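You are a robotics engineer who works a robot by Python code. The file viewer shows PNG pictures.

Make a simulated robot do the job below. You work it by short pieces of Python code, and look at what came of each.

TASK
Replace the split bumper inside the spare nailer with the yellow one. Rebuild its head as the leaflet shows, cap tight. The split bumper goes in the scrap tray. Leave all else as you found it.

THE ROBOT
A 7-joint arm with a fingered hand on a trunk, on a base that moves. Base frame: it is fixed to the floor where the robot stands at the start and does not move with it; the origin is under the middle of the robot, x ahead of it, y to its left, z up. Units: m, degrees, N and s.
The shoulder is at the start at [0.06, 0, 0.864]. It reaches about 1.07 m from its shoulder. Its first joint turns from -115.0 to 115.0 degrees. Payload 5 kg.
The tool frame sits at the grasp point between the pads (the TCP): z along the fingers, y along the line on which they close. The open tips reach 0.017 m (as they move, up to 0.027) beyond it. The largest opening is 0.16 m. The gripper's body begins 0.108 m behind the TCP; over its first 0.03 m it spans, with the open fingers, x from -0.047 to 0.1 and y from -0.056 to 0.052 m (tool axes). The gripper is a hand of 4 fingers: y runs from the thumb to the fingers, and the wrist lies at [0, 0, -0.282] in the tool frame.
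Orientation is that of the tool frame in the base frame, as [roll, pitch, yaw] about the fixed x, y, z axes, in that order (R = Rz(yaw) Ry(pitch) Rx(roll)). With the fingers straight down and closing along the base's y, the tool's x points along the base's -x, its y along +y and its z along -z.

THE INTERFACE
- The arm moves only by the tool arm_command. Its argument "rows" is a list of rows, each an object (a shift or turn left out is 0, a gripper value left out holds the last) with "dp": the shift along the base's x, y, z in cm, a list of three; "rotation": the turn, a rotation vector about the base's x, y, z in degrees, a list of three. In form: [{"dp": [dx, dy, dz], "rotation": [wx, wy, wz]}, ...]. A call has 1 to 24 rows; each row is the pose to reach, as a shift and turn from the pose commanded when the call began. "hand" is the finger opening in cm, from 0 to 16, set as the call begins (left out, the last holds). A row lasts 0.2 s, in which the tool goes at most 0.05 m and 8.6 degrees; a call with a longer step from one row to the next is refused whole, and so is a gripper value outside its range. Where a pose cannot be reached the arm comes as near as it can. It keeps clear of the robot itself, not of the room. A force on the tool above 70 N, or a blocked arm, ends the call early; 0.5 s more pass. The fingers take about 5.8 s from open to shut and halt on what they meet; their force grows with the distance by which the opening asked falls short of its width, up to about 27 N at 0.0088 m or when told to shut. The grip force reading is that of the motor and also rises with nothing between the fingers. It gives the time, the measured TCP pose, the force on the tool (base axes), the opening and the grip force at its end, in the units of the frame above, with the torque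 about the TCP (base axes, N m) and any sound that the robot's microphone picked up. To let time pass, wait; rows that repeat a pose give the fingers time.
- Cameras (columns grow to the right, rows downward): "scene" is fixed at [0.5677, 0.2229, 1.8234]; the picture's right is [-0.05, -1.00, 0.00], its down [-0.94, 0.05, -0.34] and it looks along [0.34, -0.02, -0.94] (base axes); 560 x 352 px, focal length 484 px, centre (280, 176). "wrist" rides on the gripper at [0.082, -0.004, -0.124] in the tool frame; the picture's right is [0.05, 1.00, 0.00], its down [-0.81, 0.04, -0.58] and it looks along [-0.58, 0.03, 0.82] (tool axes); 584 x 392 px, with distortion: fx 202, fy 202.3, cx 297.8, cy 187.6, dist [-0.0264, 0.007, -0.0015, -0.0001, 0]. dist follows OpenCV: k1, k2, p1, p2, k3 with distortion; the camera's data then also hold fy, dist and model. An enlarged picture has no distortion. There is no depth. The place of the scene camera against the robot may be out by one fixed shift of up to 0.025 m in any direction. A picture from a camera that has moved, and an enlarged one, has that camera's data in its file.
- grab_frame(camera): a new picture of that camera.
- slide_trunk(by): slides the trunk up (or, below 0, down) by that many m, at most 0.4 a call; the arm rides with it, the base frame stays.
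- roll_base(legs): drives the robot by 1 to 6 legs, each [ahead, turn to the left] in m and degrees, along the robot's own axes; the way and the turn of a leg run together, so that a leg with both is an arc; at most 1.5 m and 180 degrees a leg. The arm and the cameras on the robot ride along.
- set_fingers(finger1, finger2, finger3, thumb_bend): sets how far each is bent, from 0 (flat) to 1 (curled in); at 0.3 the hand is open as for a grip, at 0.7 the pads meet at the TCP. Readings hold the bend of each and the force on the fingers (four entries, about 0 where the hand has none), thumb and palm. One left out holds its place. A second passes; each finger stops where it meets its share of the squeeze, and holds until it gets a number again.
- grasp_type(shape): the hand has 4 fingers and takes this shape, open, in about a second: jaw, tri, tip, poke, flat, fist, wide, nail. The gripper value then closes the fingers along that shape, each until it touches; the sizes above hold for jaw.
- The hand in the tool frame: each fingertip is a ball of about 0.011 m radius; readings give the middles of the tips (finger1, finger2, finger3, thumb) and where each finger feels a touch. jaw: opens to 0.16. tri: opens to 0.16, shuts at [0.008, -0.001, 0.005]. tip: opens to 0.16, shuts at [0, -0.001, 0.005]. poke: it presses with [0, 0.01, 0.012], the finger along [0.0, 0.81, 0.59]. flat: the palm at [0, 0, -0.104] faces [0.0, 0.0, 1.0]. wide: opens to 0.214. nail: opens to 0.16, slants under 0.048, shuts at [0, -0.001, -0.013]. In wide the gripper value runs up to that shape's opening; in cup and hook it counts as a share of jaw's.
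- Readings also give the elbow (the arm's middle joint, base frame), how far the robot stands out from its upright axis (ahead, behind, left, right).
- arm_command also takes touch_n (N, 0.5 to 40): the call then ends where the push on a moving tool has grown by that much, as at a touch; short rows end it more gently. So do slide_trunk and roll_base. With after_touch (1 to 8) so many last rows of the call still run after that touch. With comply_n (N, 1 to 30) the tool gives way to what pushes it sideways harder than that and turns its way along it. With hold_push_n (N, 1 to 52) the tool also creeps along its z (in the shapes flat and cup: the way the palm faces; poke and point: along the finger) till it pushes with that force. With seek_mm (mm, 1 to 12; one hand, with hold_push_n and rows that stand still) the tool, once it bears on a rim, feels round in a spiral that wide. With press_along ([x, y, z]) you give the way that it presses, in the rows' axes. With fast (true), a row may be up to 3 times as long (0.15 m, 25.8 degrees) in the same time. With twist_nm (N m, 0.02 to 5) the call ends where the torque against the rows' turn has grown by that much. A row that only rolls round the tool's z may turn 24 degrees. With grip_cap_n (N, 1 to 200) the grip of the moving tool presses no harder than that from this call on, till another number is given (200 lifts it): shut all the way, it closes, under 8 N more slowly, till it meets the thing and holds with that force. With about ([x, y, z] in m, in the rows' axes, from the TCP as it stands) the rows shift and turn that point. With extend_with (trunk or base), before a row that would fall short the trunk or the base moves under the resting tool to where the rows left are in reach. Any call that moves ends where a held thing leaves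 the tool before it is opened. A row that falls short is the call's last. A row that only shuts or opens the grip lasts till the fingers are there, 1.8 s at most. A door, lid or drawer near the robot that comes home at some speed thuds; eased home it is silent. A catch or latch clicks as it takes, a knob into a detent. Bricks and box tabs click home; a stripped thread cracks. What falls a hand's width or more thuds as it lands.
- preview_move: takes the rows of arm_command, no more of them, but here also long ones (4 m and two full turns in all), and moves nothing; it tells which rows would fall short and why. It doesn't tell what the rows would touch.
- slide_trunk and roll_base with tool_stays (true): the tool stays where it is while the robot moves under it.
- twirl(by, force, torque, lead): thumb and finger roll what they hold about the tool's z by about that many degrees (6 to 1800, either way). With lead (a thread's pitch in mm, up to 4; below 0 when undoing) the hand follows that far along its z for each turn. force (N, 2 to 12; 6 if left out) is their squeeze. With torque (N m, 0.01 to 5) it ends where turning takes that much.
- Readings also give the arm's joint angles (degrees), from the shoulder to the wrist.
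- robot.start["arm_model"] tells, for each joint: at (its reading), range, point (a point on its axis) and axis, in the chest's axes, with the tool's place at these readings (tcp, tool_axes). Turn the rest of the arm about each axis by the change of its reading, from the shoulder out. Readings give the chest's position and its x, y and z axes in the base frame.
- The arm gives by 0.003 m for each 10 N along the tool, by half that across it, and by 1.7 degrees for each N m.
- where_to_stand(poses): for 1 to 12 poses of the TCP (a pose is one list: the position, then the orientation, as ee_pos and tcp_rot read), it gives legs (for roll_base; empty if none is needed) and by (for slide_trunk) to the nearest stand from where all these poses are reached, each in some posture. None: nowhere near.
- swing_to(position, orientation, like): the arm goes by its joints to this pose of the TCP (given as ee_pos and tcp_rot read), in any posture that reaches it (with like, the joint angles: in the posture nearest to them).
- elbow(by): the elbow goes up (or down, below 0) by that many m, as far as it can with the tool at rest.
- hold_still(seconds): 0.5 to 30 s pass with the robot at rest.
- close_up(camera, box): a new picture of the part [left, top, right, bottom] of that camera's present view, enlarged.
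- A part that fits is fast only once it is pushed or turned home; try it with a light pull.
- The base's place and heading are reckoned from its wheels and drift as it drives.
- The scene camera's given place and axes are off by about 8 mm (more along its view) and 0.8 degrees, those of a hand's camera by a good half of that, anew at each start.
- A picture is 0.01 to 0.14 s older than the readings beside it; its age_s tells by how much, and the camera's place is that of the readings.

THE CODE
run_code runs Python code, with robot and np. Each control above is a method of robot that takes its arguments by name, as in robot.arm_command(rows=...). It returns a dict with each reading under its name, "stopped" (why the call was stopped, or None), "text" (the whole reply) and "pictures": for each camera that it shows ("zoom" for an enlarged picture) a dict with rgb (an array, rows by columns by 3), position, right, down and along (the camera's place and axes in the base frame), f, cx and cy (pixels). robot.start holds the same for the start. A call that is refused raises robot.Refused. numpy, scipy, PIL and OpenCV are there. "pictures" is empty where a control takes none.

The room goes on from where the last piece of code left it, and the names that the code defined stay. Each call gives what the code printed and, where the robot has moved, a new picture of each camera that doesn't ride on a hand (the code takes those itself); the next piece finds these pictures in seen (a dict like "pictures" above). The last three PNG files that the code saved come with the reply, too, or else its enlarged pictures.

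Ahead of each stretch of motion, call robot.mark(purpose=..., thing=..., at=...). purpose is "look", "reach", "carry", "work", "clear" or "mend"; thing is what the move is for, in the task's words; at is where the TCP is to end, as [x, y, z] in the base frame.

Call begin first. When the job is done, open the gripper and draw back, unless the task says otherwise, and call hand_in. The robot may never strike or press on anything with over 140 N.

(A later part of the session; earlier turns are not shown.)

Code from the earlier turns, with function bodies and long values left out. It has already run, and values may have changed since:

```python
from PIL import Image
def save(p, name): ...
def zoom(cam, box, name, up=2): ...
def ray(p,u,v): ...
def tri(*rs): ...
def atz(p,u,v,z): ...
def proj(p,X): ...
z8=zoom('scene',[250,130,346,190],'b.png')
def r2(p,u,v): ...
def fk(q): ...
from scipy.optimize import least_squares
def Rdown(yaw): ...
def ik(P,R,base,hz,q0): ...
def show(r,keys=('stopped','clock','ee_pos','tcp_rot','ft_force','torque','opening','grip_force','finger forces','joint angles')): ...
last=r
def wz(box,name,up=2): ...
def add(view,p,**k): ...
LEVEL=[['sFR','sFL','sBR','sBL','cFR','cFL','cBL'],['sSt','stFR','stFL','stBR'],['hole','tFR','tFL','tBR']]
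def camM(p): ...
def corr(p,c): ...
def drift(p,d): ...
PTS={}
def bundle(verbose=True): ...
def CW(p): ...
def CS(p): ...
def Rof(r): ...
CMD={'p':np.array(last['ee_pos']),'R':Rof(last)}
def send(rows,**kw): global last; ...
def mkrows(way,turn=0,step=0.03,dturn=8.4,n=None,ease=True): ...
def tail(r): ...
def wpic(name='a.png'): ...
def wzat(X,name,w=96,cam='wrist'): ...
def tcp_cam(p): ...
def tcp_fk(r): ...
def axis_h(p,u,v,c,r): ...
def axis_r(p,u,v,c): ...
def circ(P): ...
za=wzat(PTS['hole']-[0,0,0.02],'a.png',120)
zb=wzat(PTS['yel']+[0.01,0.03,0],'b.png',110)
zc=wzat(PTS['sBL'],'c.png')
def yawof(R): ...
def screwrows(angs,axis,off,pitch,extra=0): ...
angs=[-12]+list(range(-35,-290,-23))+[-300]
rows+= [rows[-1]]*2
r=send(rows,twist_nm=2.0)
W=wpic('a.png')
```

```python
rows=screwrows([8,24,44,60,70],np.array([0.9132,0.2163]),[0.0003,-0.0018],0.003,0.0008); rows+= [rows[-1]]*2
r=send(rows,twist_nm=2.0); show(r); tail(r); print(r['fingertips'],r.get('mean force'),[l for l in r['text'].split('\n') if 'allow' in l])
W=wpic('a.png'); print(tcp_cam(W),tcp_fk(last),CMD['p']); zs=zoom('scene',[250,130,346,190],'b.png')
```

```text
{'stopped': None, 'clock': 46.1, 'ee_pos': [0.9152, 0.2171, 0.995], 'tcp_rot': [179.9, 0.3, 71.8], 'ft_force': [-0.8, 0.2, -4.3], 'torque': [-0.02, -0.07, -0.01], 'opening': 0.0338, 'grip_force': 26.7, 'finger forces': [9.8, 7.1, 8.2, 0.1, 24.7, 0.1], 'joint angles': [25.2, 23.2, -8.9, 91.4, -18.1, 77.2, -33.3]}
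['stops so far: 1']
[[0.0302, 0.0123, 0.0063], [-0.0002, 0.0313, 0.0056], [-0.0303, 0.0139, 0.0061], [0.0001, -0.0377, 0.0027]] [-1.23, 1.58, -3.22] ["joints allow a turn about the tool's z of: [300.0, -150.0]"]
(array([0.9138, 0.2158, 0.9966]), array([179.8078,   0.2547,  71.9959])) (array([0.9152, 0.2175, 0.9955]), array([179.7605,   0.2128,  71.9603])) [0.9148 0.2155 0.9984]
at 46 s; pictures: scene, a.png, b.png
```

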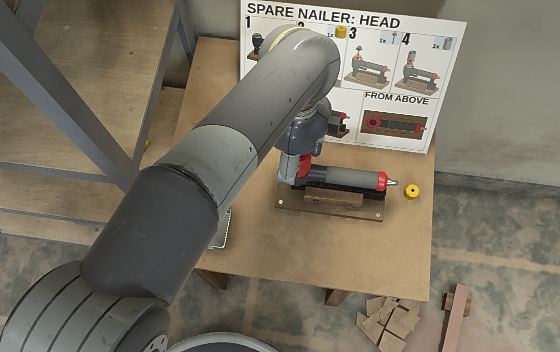

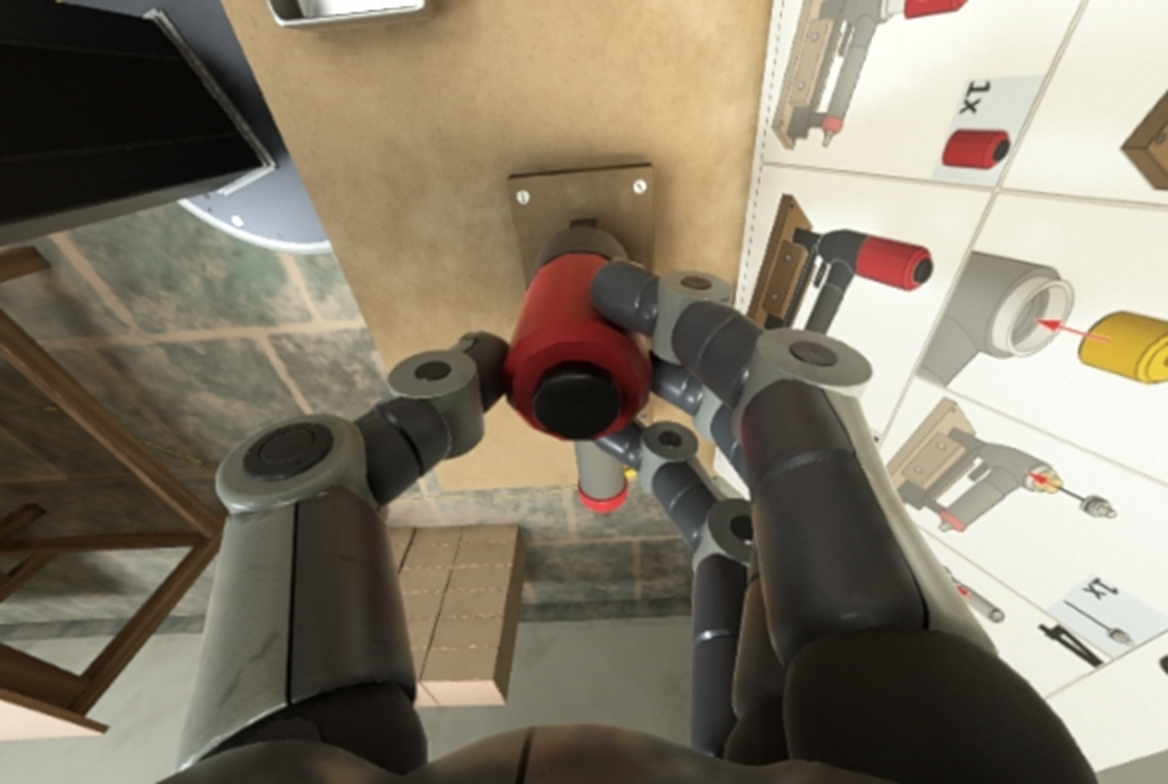

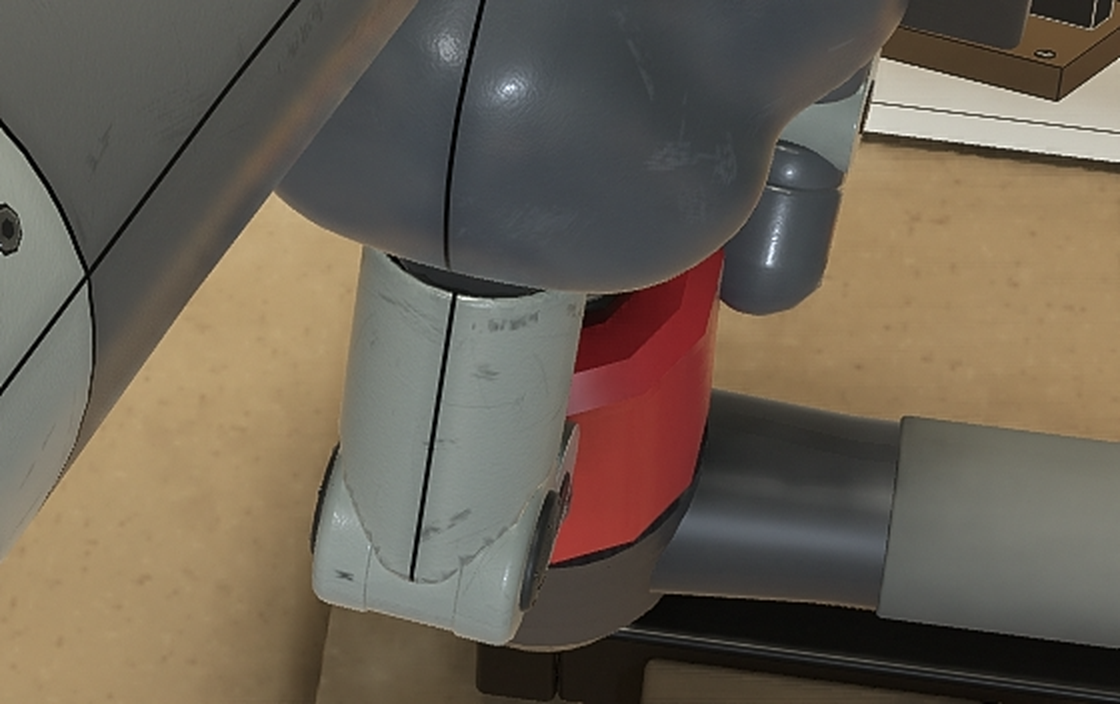

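```python
rows=screwrows([8,24,44,60,70],np.array([0.9132,0.2163]),[0.0003,-0.0018],0.003,0.0006); rows+= [rows[-1]]*2
r=send(rows,twist_nm=2.0); show(r); tail(r); print(r['fingertips'],r.get('mean force'),[l for l in r['text'].split('\n') if 'allow' in l])
W=wpic('a.png'); print(tcp_cam(W),tcp_fk(last),CMD['p']); zs=zoom('scene',[250,130,346,190],'b.png')
```

```text
{'stopped': None, 'clock': 47.6, 'ee_pos': [0.9144, 0.2185, 0.996], 'tcp_rot': [179.9, -0.1, 142.0], 'ft_force': [-3.3, 1.6, -5.8], 'torque': [0.08, -0.05, -0.03], 'opening': 0.034, 'grip_force': 26.6, 'finger forces': [10.0, 8.0, 7.8, 0.0, 24.5, 0.0], 'joint angles': [34.6, 23.0, 3.2, 91.4, -23.1, 77.5, -99.6]}
['stops so far: 1']
[[0.0302, 0.0123, 0.0063], [-0.0002, 0.0313, 0.0056], [-0.0305, 0.0131, 0.0066], [0.0001, -0.0377, 0.0027]] [-4.25, 1.37, -5.56] ["joints allow a turn about the tool's z of: [360.0, -80.0]"]
(array([0.9145, 0.2176, 0.9975]), array([179.812 ,  -0.0774, 142.0093])) (array([0.914 , 0.2187, 0.9958]), array([179.8704,  -0.0456, 141.897 ])) [0.9145 0.2175 0.9995]
at 48 s; pictures: scene, a.png, b.png
```

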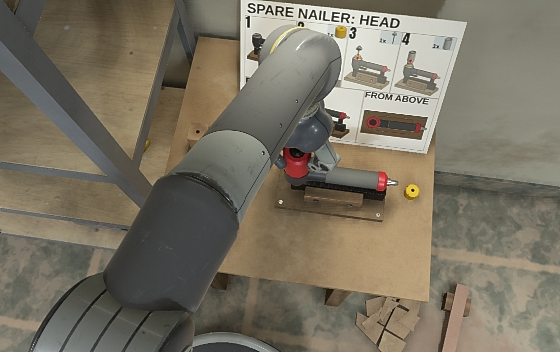

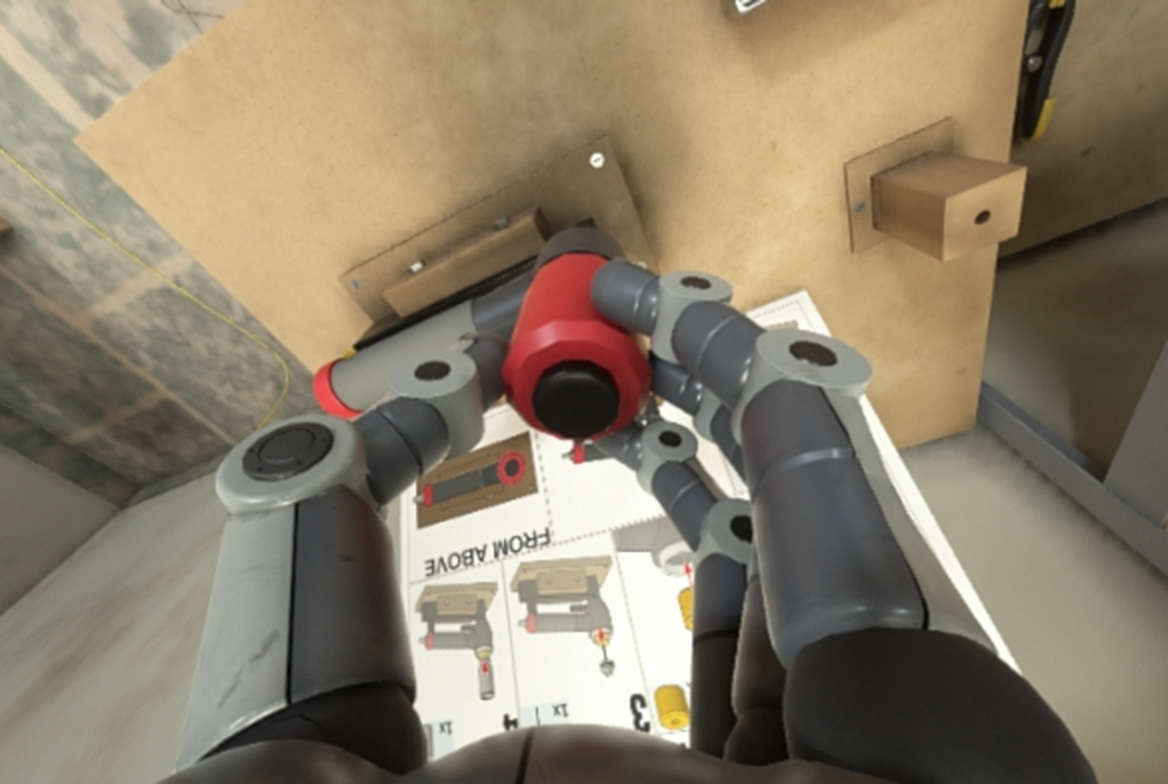

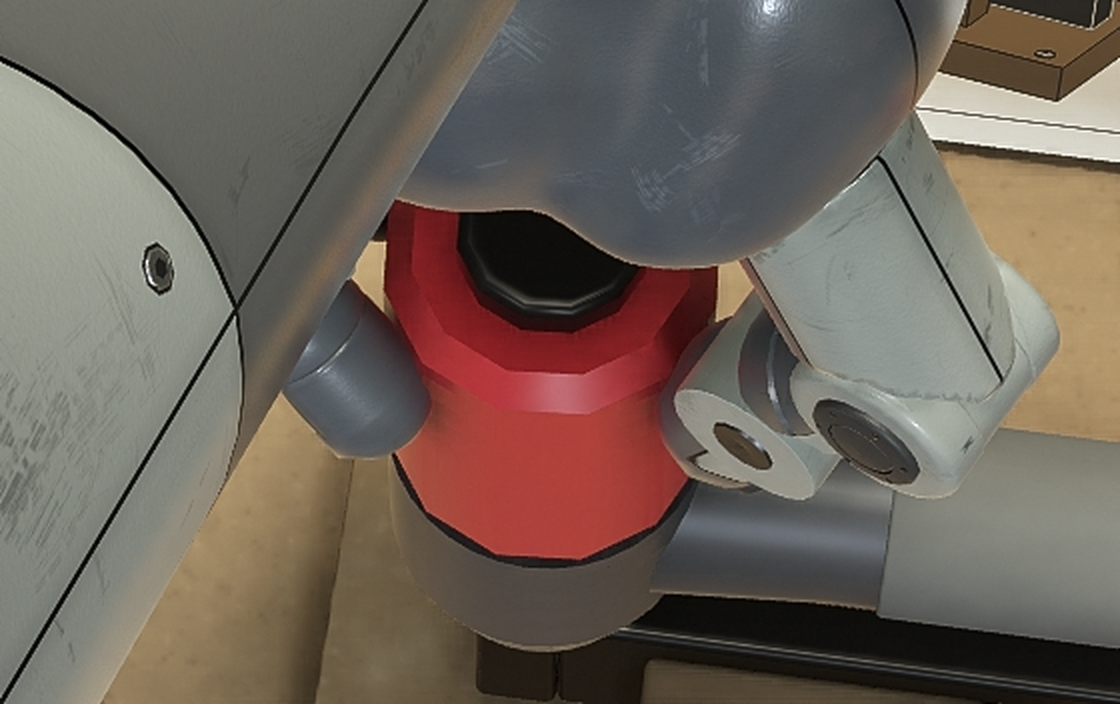

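```python
zs558=zs
za=wzat(PTS['hole']-[0,0,0.03],'c.png',120)
rows=screwrows([8,24,44,62,72],np.array([0.9129,0.2163]),[0.0003,-0.0020],0.003,0.0); rows+= [rows[-1]]*2
r=send(rows,twist_nm=2.0); show(r); tail(r); print(r['fingertips'],r.get('mean force'),[l for l in r['text'].split('\n') if 'allow' in l])
W=wpic('a.png'); print(tcp_cam(W),tcp_fk(last),CMD['p']); zs=zoom('scene',[250,130,346,190],'b.png')
```

```text
{'stopped': None, 'clock': 49.1, 'ee_pos': [0.9127, 0.2178, 0.9967], 'tcp_rot': [179.7, 0.2, -146.1], 'ft_force': [-1.6, -1.9, -6.2], 'torque': [0.06, 0.05, -0.04], 'opening': 0.0333, 'grip_force': 26.8, 'finger forces': [9.5, 8.0, 8.1, 0.0, 23.6, 0.0], 'joint angles': [43.9, 23.3, 15.1, 91.6, -28.3, 77.9, -168.1]}
['stops so far: 1']
[[0.0302, 0.0123, 0.0063], [-0.0002, 0.0313, 0.0056], [-0.0297, 0.014, 0.0055], [0.0001, -0.0377, 0.0027]] [-1.89, -1.78, -6.41] ["joints allow a turn about the tool's z of: [360.0, -10.0]"]
(array([0.9122, 0.2186, 0.9969]), array([ 179.6561,    0.1155, -145.834 ])) (array([0.9122, 0.2181, 0.997 ]), array([ 179.8615,    0.1424, -146.0147])) [0.912  0.2181 1.0001]
at 49 s; pictures: scene, c.png, a.png, b.png
```

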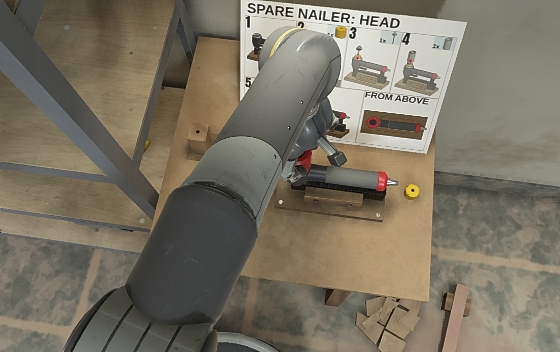

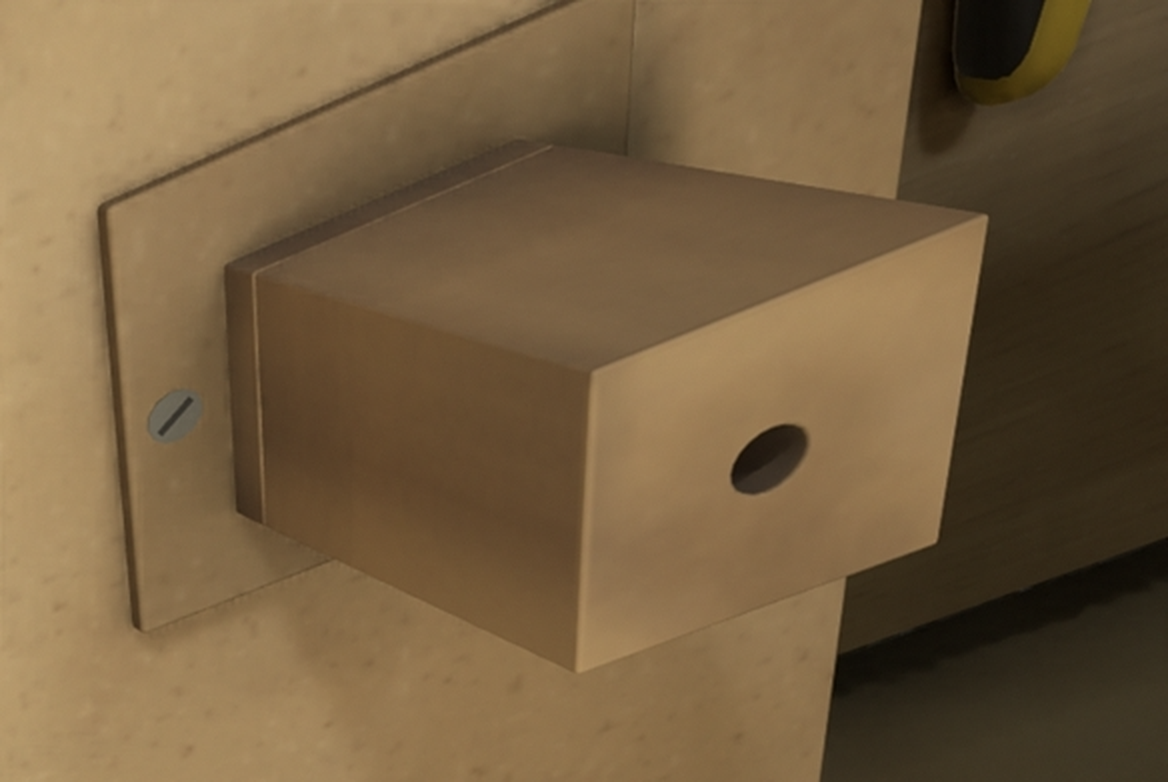

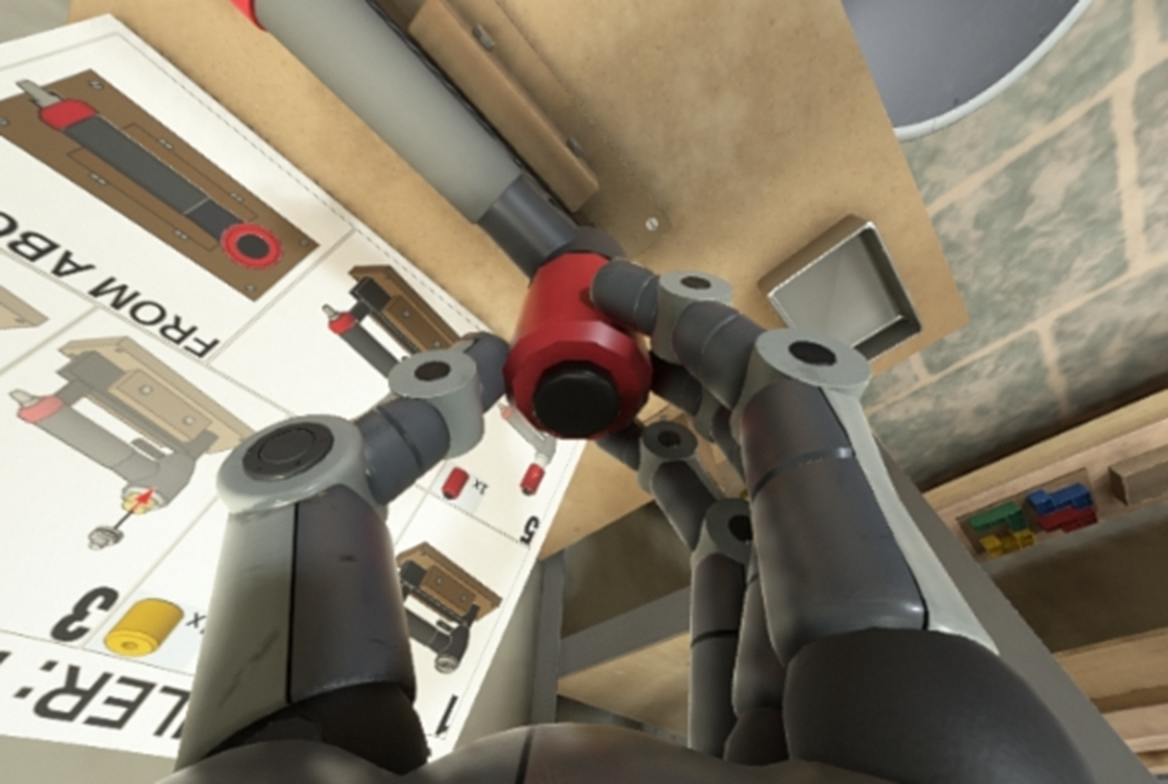

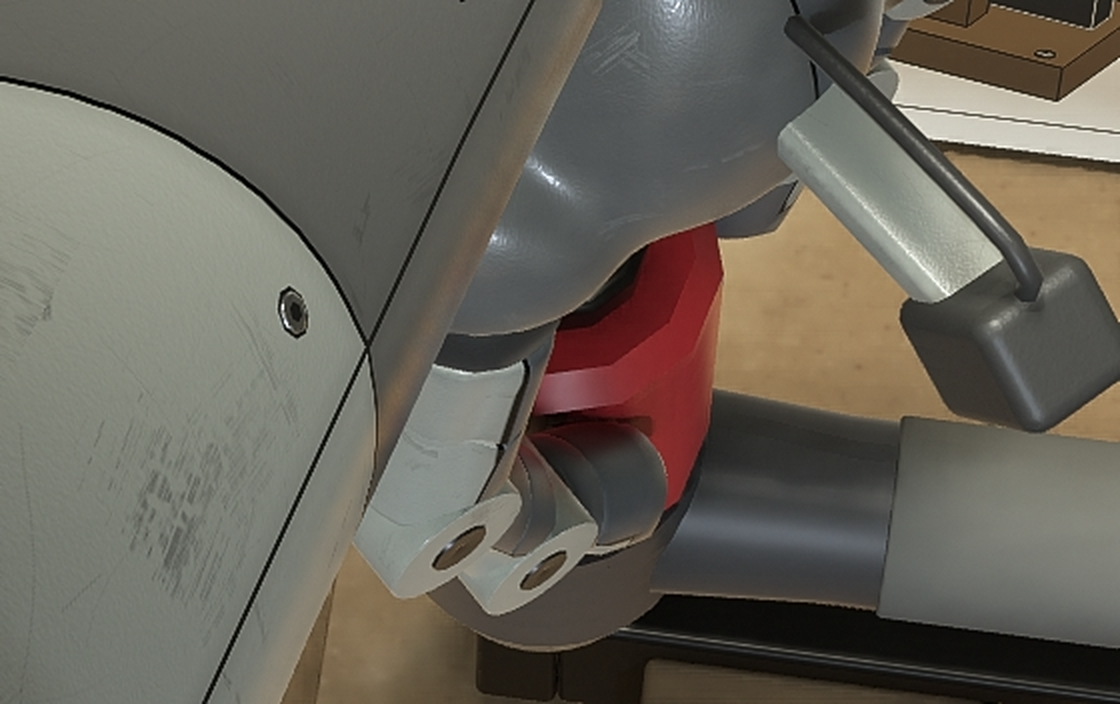

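```python
zs630=zs
add('W7',za,hole=(770,459),sSt=(175,416),tFR=(592,373),tFL=(988,214),tBR=(578,672),stFR=(104,208),stBR=(141,631))
bundle(False); print(PTS['hole'],PTS['cap'])
cc,rr=circ([PTS[n] for n in LEVEL[-1]]); zv=PTS['v19'][2]; print(cc,rr,zv)
def fitcap(p,uvs,a0):
    q=CS(p)
    def f(x):
        res=[]
        for (u,v) in uvs:
            P=np.array([proj(q,[cc[0]+rr*np.cos(np.radians(x[0]+30*k)),cc[1]+rr*np.sin(np.radians(x[0]+30*k)),zv+x[1]/1000])*2 for k in range(12)])
            d=P-[u,v]; res+=list(d[np.argmin((d**2).sum(1))])
        return res
    s=least_squares(f,[a0,3]); return s.x,np.std(s.fun)
print(fitcap(z8,[(619,414),(689,364),(722,285),(530,423),(445,391)],19))
print(fitcap(zs558,[(497,408),(588,413),(422,364)],19+558%30))
print(fitcap(zs630,[(619,403),(690,354),(723,275)],19))
def crop(p,box,s=8): return np.array(Image.fromarray(p['rgb']).crop(box).resize(((box[2]-box[0])*s,(box[3]-box[1])*s),Image.BICUBIC))
b=(240,150,350,220)
Image.fromarray(np.vstack([crop(p,b,6) for p in (z8,zs558,zs630)])).save('a.png')
```

```text
{'mount': array([ 0.0047, -0.001 , -0.0025,  0.0025,  0.0032,  0.0036]), 'S': array([-0.0158,  0.0018,  0.0188,  0.0102, -0.0259, -0.0082]), 'drift': array([-0.0058,  0.0079, -0.0042])} sd [0.0004 0.0022 0.0032 0.0008 0.0021 0.0029]
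rms 0.40456792292684063 [('S', 'v79', array([-0. , -1.3]))]
[1.0224 0.4195 0.8871] [0.9127 0.2168 1.0179]
[0.9124 0.2166] 0.026438772934206607 1.006550421986419
(array([19.2017,  0.3535]), np.float64(1.0936064140998067))
(array([38.2369,  3.1382]), np.float64(1.117582820385818))
(array([18.8981,  4.4359]), np.float64(1.1579414608445817))
at 49 s; pictures: a.png
```

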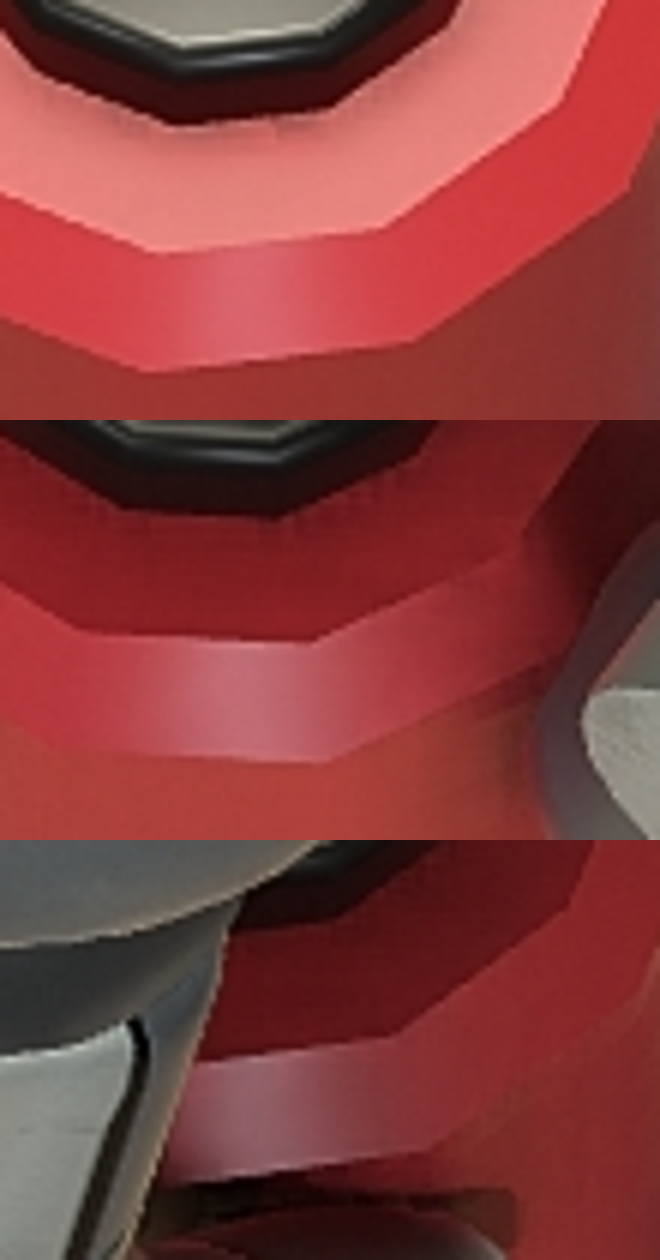

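```python
AXC=np.array([0.9125,0.2164]); OFF=[0.0003,-0.0012]
r=send([{'dp':[0,0,-0.25]}]*4,hand=7.2); show(r)
if r['opening']<0.066: r=send([{'dp':[0,0,0]}]); show(r)
angs=[-12]+list(range(-35,-290,-23))+[-300]
r=send(screwrows(angs,AXC,OFF,0,-0.001)); show(r)
r=send([{'dp':[0,0,0]}]*2,hand=0); show(r); print(r['fingertips'],r.get('mean force'))
ft=np.array(r['fingertips']); off=np.array([0.0003,(ft[1,1]+ft[3,1])/2+0.0005]); ax=CMD['p'][:2]+(CMD['R']@np.r_[off,0])[:2]; print(off,ax)
rows=screwrows([8,24,44,64,84,104,120],ax,off,0.002,0.0015); rows+= [rows[-1]]*2
r=send(rows,twist_nm=2.0); show(r); tail(r); print(r['fingertips'],r.get('mean force'),[l for l in r['text'].split('\n') if 'allow' in l])
W=wpic('a.png'); print(tcp_cam(W),tcp_fk(last),CMD['p']); zs=zoom('scene',[250,130,346,190],'b.png')
```

```text
{'stopped': None, 'clock': 50.4, 'ee_pos': [0.9141, 0.2192, 0.9977], 'tcp_rot': [179.8, 0.2, -146.1], 'ft_force': [-0.5, 0.0, 0.0], 'torque': [0.0, -0.02, 0.0], 'opening': 0.0763, 'grip_force': 0.0, 'finger forces': [0.0, 0.0, 0.1, 0.1, 0.0, 0.0], 'joint angles': [43.8, 23.4, 15.2, 91.6, -28.3, 77.8, -167.9]}
{'stopped': None, 'clock': 53.7, 'ee_pos': [0.9118, 0.2167, 0.996], 'tcp_rot': [179.8, 0.3, -86.3], 'ft_force': [0.3, 0.1, 0.2], 'torque': [-0.03, 0.0, 0.02], 'opening': 0.0729, 'grip_force': 0.0, 'finger forces': [0.0, 0.1, 0.0, 0.0, 0.0, 0.0], 'joint angles': [2.6, 27.7, -39.9, 91.4, -4.1, 80.4, 112.3]}
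{'stopped': None, 'clock': 57.2, 'ee_pos': [0.9114, 0.2178, 0.9951], 'tcp_rot': [179.6, 0.2, -85.9], 'ft_force': [-1.1, -1.9, 0.2], 'torque': [-0.08, 0.09, 0.03], 'opening': 0.0339, 'grip_force': 26.8, 'finger forces': [9.7, 8.2, 7.8, 0.0, 23.9, 0.0], 'joint angles': [2.7, 27.8, -39.8, 91.4, -4.3, 80.6, 112.0]}
[[0.0296, 0.0127, 0.0077], [0.0003, 0.0323, 0.0068], [-0.0302, 0.0134, 0.006], [0.0003, -0.0369, 0.004]] [-0.67, -0.11, 0.22]
[ 0.0003 -0.0018] [0.9131 0.2164]
{'stopped': None, 'clock': 59.1, 'ee_pos': [0.9148, 0.2153, 0.9971], 'tcp_rot': [179.9, 0.3, 34.3], 'ft_force': [-1.6, 0.4, -3.1], 'torque': [-0.16, -0.09, 0.02], 'opening': 0.0335, 'grip_force': 27.0, 'finger forces': [9.5, 8.2, 8.9, 0.1, 26.4, 0.0], 'joint angles': [20.5, 23.8, -15.4, 91.1, -15.5, 77.9, 1.7]}
['stops so far: 1']
[[0.0295, 0.0122, 0.0068], [0.0003, 0.0323, 0.0068], [-0.0302, 0.0134, 0.006], [0.0003, -0.0369, 0.004]] [-2.23, 0.25, -2.06] ["joints allow a turn about the tool's z of: [260.0, -190.0]"]
(array([0.9133, 0.2138, 0.9967]), array([179.8452,   0.137 ,  34.488 ])) (array([0.915 , 0.2145, 0.9963]), array([179.896 ,   0.171 ,  34.3035])) [0.9139 0.2148 0.9988]
at 59 s; pictures: scene, a.png, b.png
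```

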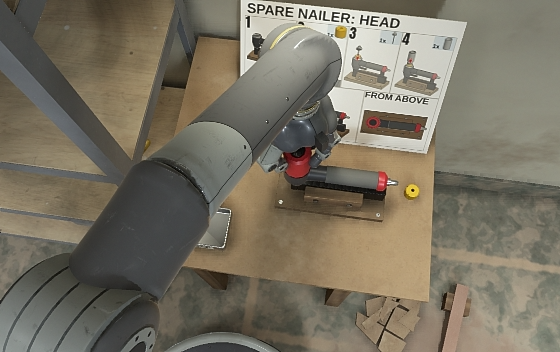

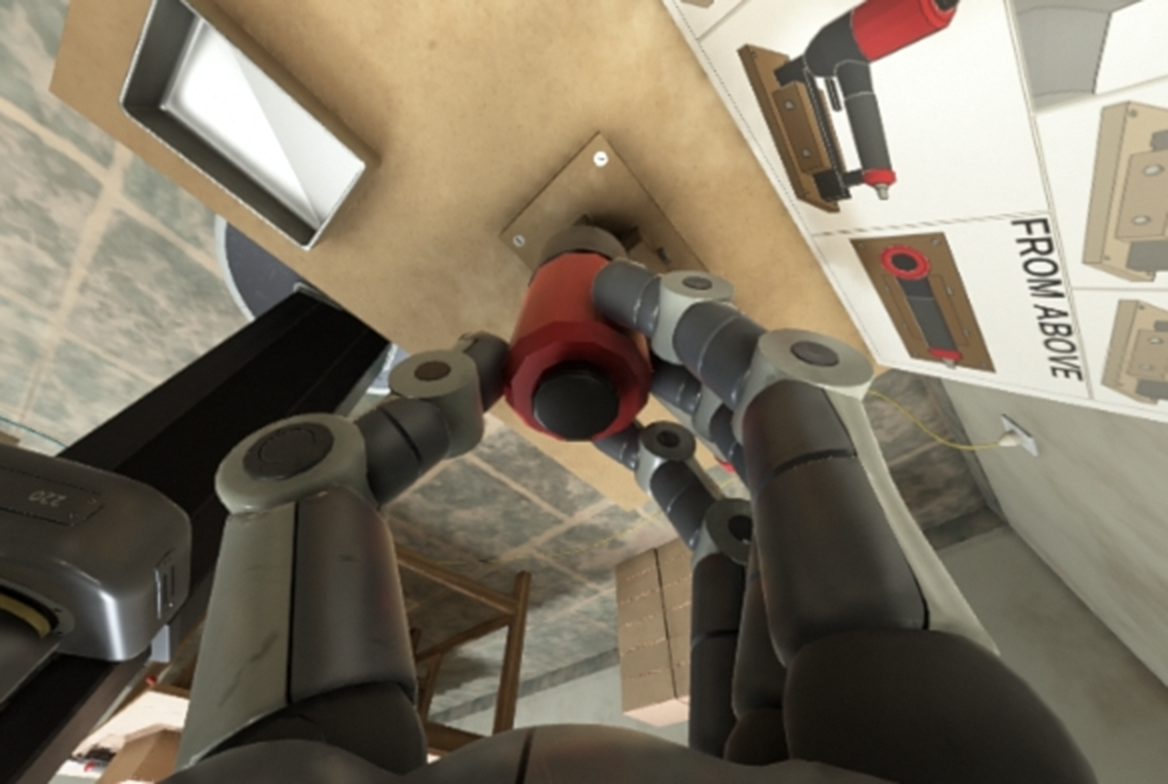

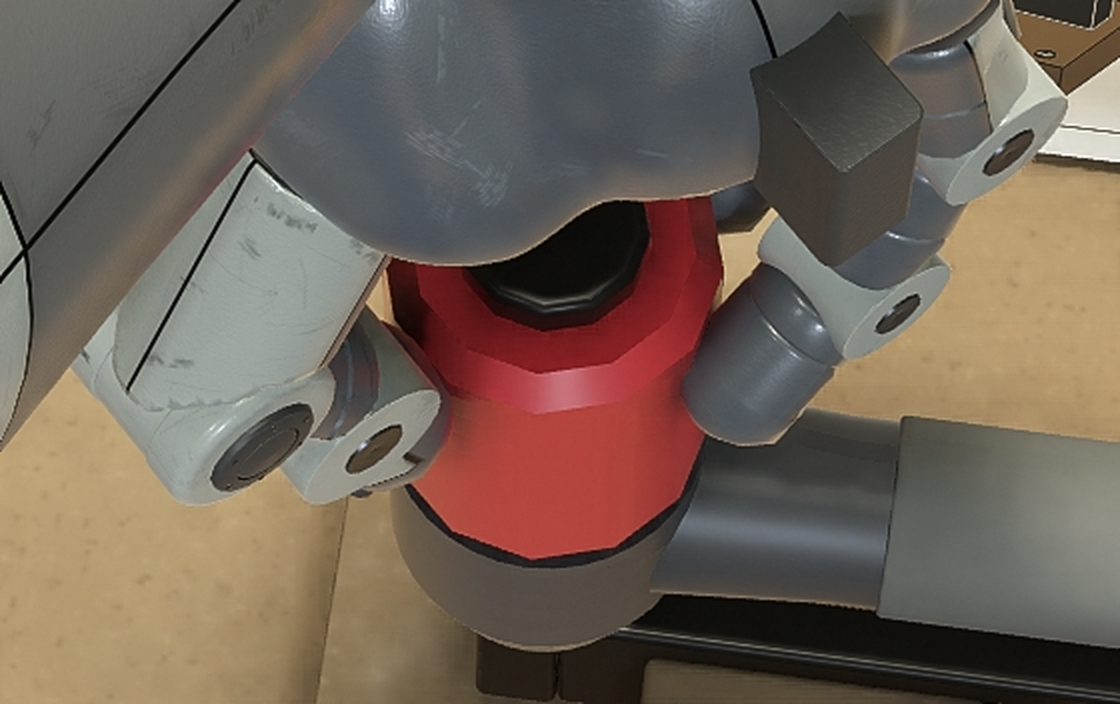

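```python
zs750=zs; print(fitcap(zs,[(535,414),(623,402),(692,351),(724,272),(448,384)],19))
rows=screwrows([8,20,30],np.array([0.9129,0.2164]),off,0.002,0.002); rows+= [rows[-1]]*2
r=send(rows,twist_nm=2.0); show(r); tail(r); print(r['fingertips'],r.get('mean force'))
W=wpic('a.png'); print(tcp_cam(W),tcp_fk(last),CMD['p']); zs=zoom('scene',[250,130,346,190],'b.png')
```

```text
(array([20.4103,  4.0315]), np.float64(1.1053046832716549))
{'stopped': None, 'clock': 60.3, 'ee_pos': [0.9154, 0.2152, 0.9974], 'tcp_rot': [179.6, 0.2, 64.2], 'ft_force': [-0.5, 0.4, -9.6], 'torque': [-0.12, -0.15, -0.02], 'opening': 0.0334, 'grip_force': 27.3, 'finger forces': [9.5, 7.9, 8.5, 0.0, 25.2, 0.0], 'joint angles': [24.5, 23.2, -10.0, 91.4, -17.6, 77.2, -25.9]}
['stops so far: 1']
[[0.0295, 0.0122, 0.0068], [0.0003, 0.0323, 0.0068], [-0.0302, 0.0134, 0.006], [0.0003, -0.0369, 0.004]] [-1.99, 1.21, -8.12]
(array([0.9135, 0.216 , 0.9978]), array([179.5264,   0.1582,  64.1992])) (array([0.9157, 0.2157, 0.9966]), array([179.6601,   0.1594,  64.0379])) [0.9144 0.2153 1.001 ]
at 60 s; pictures: scene, a.png, b.png
```

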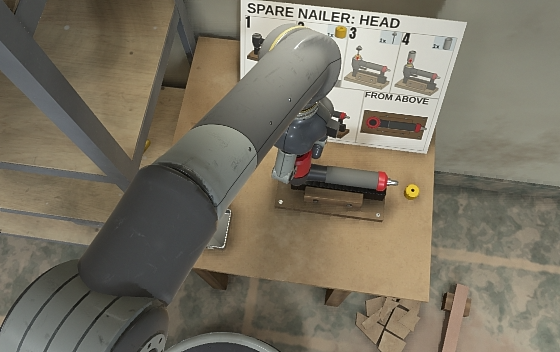

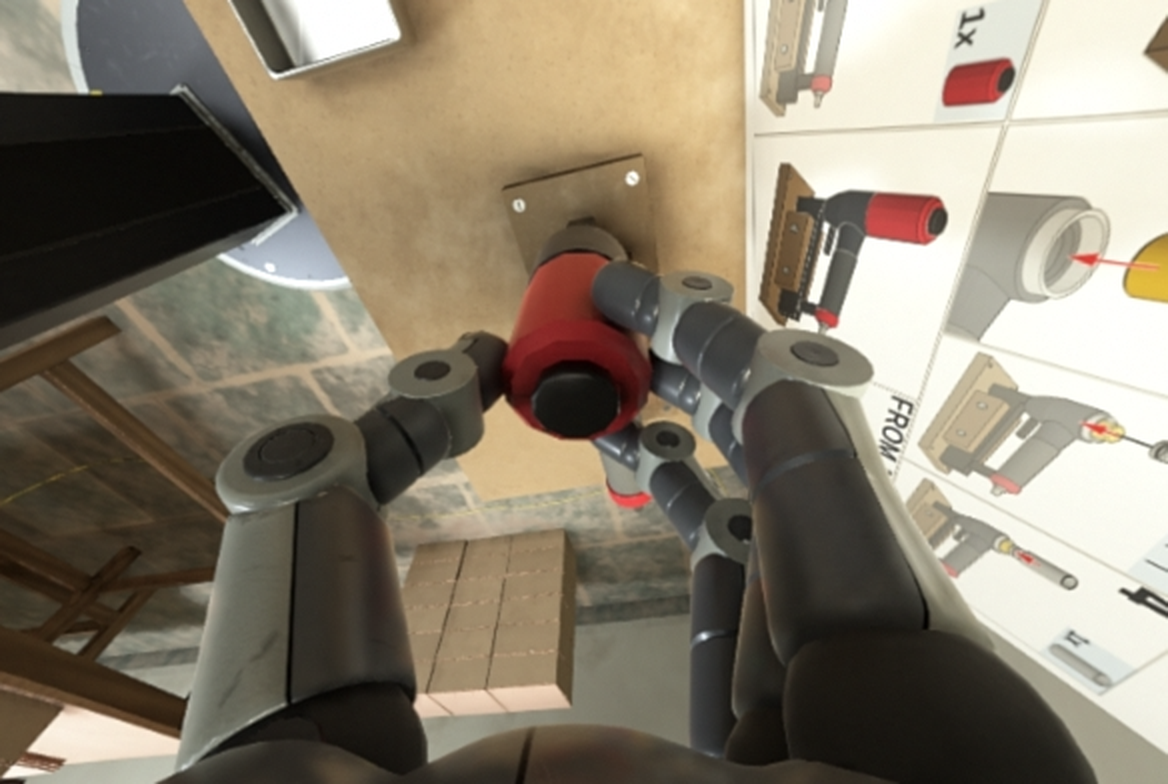

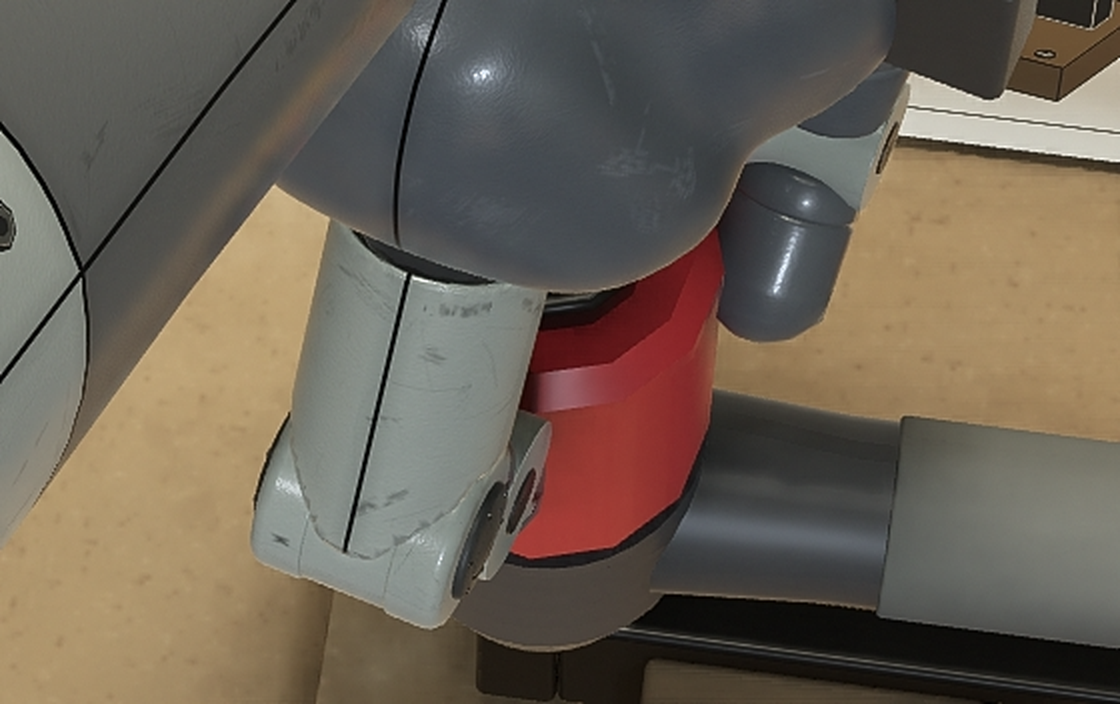

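```python
zs780=zs
def capedge(p,a0):
    q=CS(p); im=p['rgb'].astype(float); red=im[...,0]-im[...,1]
    from scipy.ndimage import map_coordinates
    out=[]
    for a in np.arange(120,240,2.0):
        k=np.floor((a-a0)/30); am=a0+30*k+15; rad=rr*np.cos(np.radians(15))/np.cos(np.radians(a-am))
        zz=np.arange(0.925,0.962,0.0001)
        uv=np.array([proj(q,[cc[0]+rad*np.cos(np.radians(a)),cc[1]+rad*np.sin(np.radians(a)),z]) for z in zz])-0.5
        v=map_coordinates(red,uv.T[::-1],order=1)
        if v[-1]>60 and v[0]<25:
            out.append((a,zz[np.argmax(v>(v[-40:].mean()+5)/2)]))
    return dict(out)
e0=capedge(z8,19)
def rise(p,a0):
    e=capedge(p,a0); d=[(e[a]-e0[a])*1000 for a in e if a in e0]; return len(d),np.round(np.median(d),2) if d else None,np.round(np.std(d),2) if d else None
print(rise(zs558,37.5),rise(zs630,19),rise(zs750,20),rise(zs780,19.5), np.median(list(e0.values())))
rows=screwrows([8,24,44,64,84,104,124,140,150],np.array([0.9128,0.2164]),off,0.002,-0.001); rows+= [rows[-1]]*2
r=send(rows,twist_nm=2.0); show(r); tail(r); print(r['fingertips'],r.get('mean force'))
W=wpic('a.png'); print(tcp_cam(W),tcp_fk(last),CMD['p']); zs=zoom('scene',[250,130,346,190],'b.png'); print(rise(zs,19.5))
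```

```text
(56, np.float64(2.9), np.float64(0.22)) (8, np.float64(3.2), np.float64(0.66)) (56, np.float64(4.0), np.float64(0.21)) (35, np.float64(4.2), np.float64(0.24)) 0.943399999999998
{'stopped': None, 'clock': 62.5, 'ee_pos': [0.9123, 0.2183, 0.998], 'tcp_rot': [179.4, 0.1, -146.1], 'ft_force': [-1.4, 1.2, -5.1], 'torque': [0.17, 0.05, -0.05], 'opening': 0.0323, 'grip_force': 27.2, 'finger forces': [10.3, 8.5, 9.0, 0.0, 23.5, 0.1], 'joint angles': [44.1, 23.6, 15.4, 91.2, -28.5, 78.6, -168.3]}
['stops so far: 1']
[[0.03, 0.0134, 0.0068], [0.0003, 0.0323, 0.0068], [-0.0299, 0.0137, 0.0071], [0.0003, -0.0369, 0.004]] [-2.38, 0.38, -5.48]
(array([0.9123, 0.2193, 0.999 ]), array([ 179.3704,    0.1709, -145.9663])) (array([0.9134, 0.2188, 0.9976]), array([ 179.3972,    0.0857, -146.0377])) [0.912  0.2181 1.0008]
(9, np.float64(5.0), np.float64(0.32))
at 63 s; pictures: scene, a.png, b.png
```

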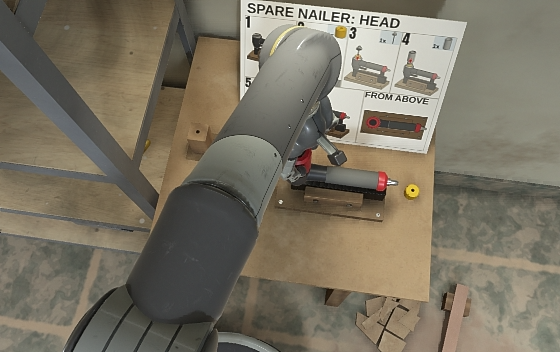

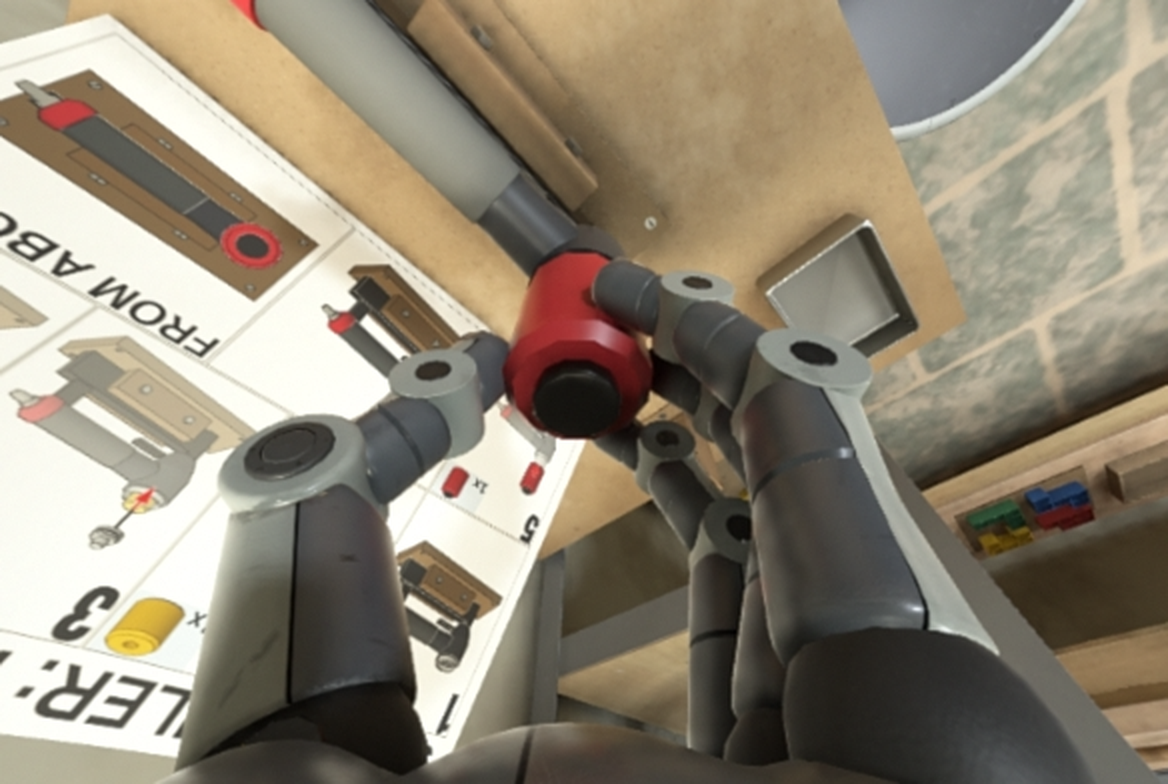

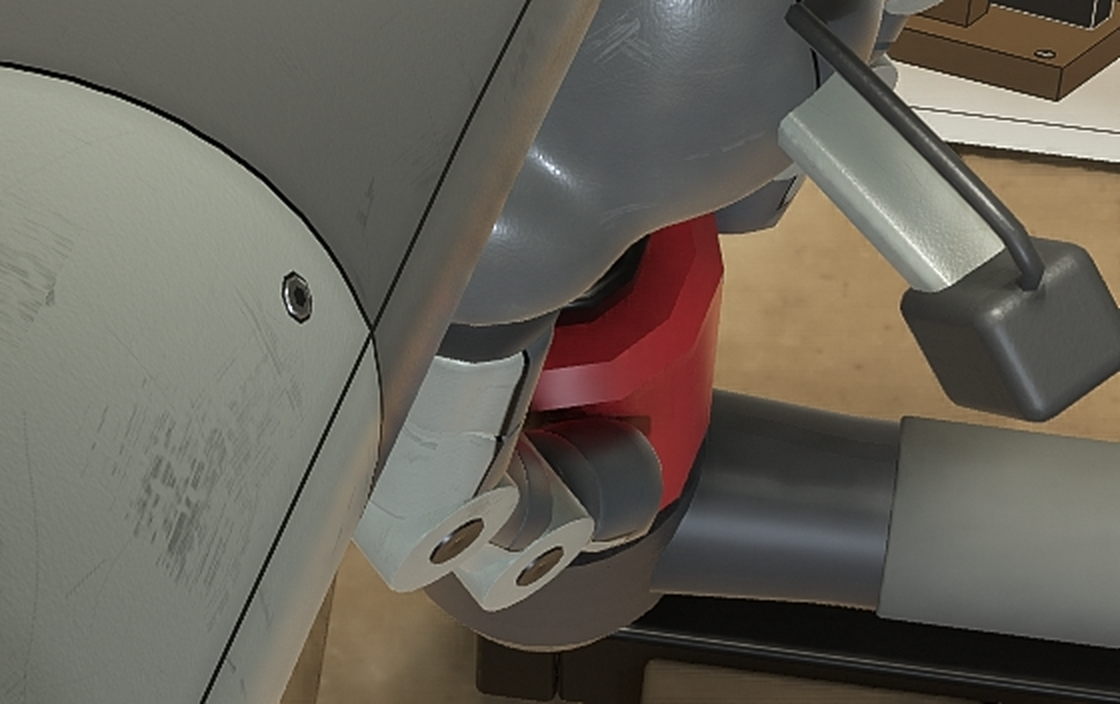

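```python
def regrip(back,dz0,dz1):
    r=send([{'dp':[0,0,dz0*100]}]*4,hand=7.2)
    if r['opening']<0.066: r=send([{'dp':[0,0,0]}])
    n=int(np.ceil((abs(back)-24)/23)); angs=list(np.sign(back)*np.linspace(12,abs(back)-12,n+1))+[back]
    r=send(screwrows(angs,AXC,OFF,0,dz1)); show(r)
    assert not r['stopped']
    r=send([{'dp':[0,0,0]}]*2,hand=0); show(r); print(r['fingertips'],r.get('mean force'))
    ft=np.array(r['fingertips']); off=np.array([0.0003,(ft[1,1]+ft[3,1])/2+0.0005]); ax=CMD['p'][:2]+(CMD['R']@np.r_[off,0])[:2]; print(off,ax)
    return off,ax
off,ax=regrip(-300,-0.002,0.0)
rows=screwrows([8,24,46,68,90,112,134,154,170,180],ax,off,0.002,0.002); rows+= [rows[-1]]*2
r=send(rows,twist_nm=2.0); show(r); tail(r); print(r['fingertips'],r.get('mean force'))
W=wpic('a.png'); print(tcp_cam(W),tcp_fk(last),CMD['p']); zs=zoom('scene',[250,130,346,190],'b.png'); print(rise(zs,19.5))
```

```text
{'stopped': None, 'clock': 67.1, 'ee_pos': [0.9133, 0.2192, 0.9975], 'tcp_rot': [-179.9, -0.1, -86.1], 'ft_force': [0.8, 0.2, 0.2], 'torque': [-0.01, 0.02, 0.0], 'opening': 0.0727, 'grip_force': 0.1, 'finger forces': [0.0, 0.0, 0.0, 0.0, 0.1, 0.1], 'joint angles': [2.3, 27.3, -39.9, 91.7, -4.3, 79.9, 112.5]}
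{'stopped': None, 'clock': 70.7, 'ee_pos': [0.9128, 0.2187, 0.9973], 'tcp_rot': [-180.0, -0.3, -85.8], 'ft_force': [-0.4, -2.2, -0.6], 'torque': [-0.06, 0.12, -0.01], 'opening': 0.0334, 'grip_force': 18.7, 'finger forces': [9.6, 5.1, 6.1, 0.1, 19.6, 0.0], 'joint angles': [2.3, 27.3, -39.9, 91.7, -4.5, 79.9, 112.3]}
[[0.0301, 0.0136, 0.0069], [0.0003, 0.0333, 0.0066], [-0.0302, 0.013, 0.0053], [0.0, -0.0362, 0.0043]] [-0.47, -0.23, 0.08]
[ 0.0003 -0.0009] [0.9123 0.2164]
{'stopped': None, 'clock': 73.6, 'ee_pos': [0.9151, 0.2166, 1.0014], 'tcp_rot': [180.0, 0.0, 94.1], 'ft_force': [0.2, -0.8, -2.0], 'torque': [0.0, 0.03, 0.03], 'opening': 0.0321, 'grip_force': 18.7, 'finger forces': [9.4, 5.9, 6.7, 0.0, 19.9, 0.0], 'joint angles': [28.5, 22.8, -4.8, 90.9, -20.1, 78.2, -54.7]}
['stops so far: 1']
[[0.0301, 0.0136, 0.0069], [0.0003, 0.0333, 0.0066], [-0.0302, 0.013, 0.0053], [0.0, -0.0362, 0.0043]] [0.14, 0.08, -1.41]
(array([0.9145, 0.2159, 1.0026]), array([179.7722,   0.0729,  94.1816])) (array([0.9153, 0.2166, 1.0021]), array([179.8606,   0.1037,  94.159 ])) [0.9132 0.2162 1.0018]
(19, np.float64(5.7), np.float64(0.16))
at 74 s; pictures: scene, a.png, b.png
```

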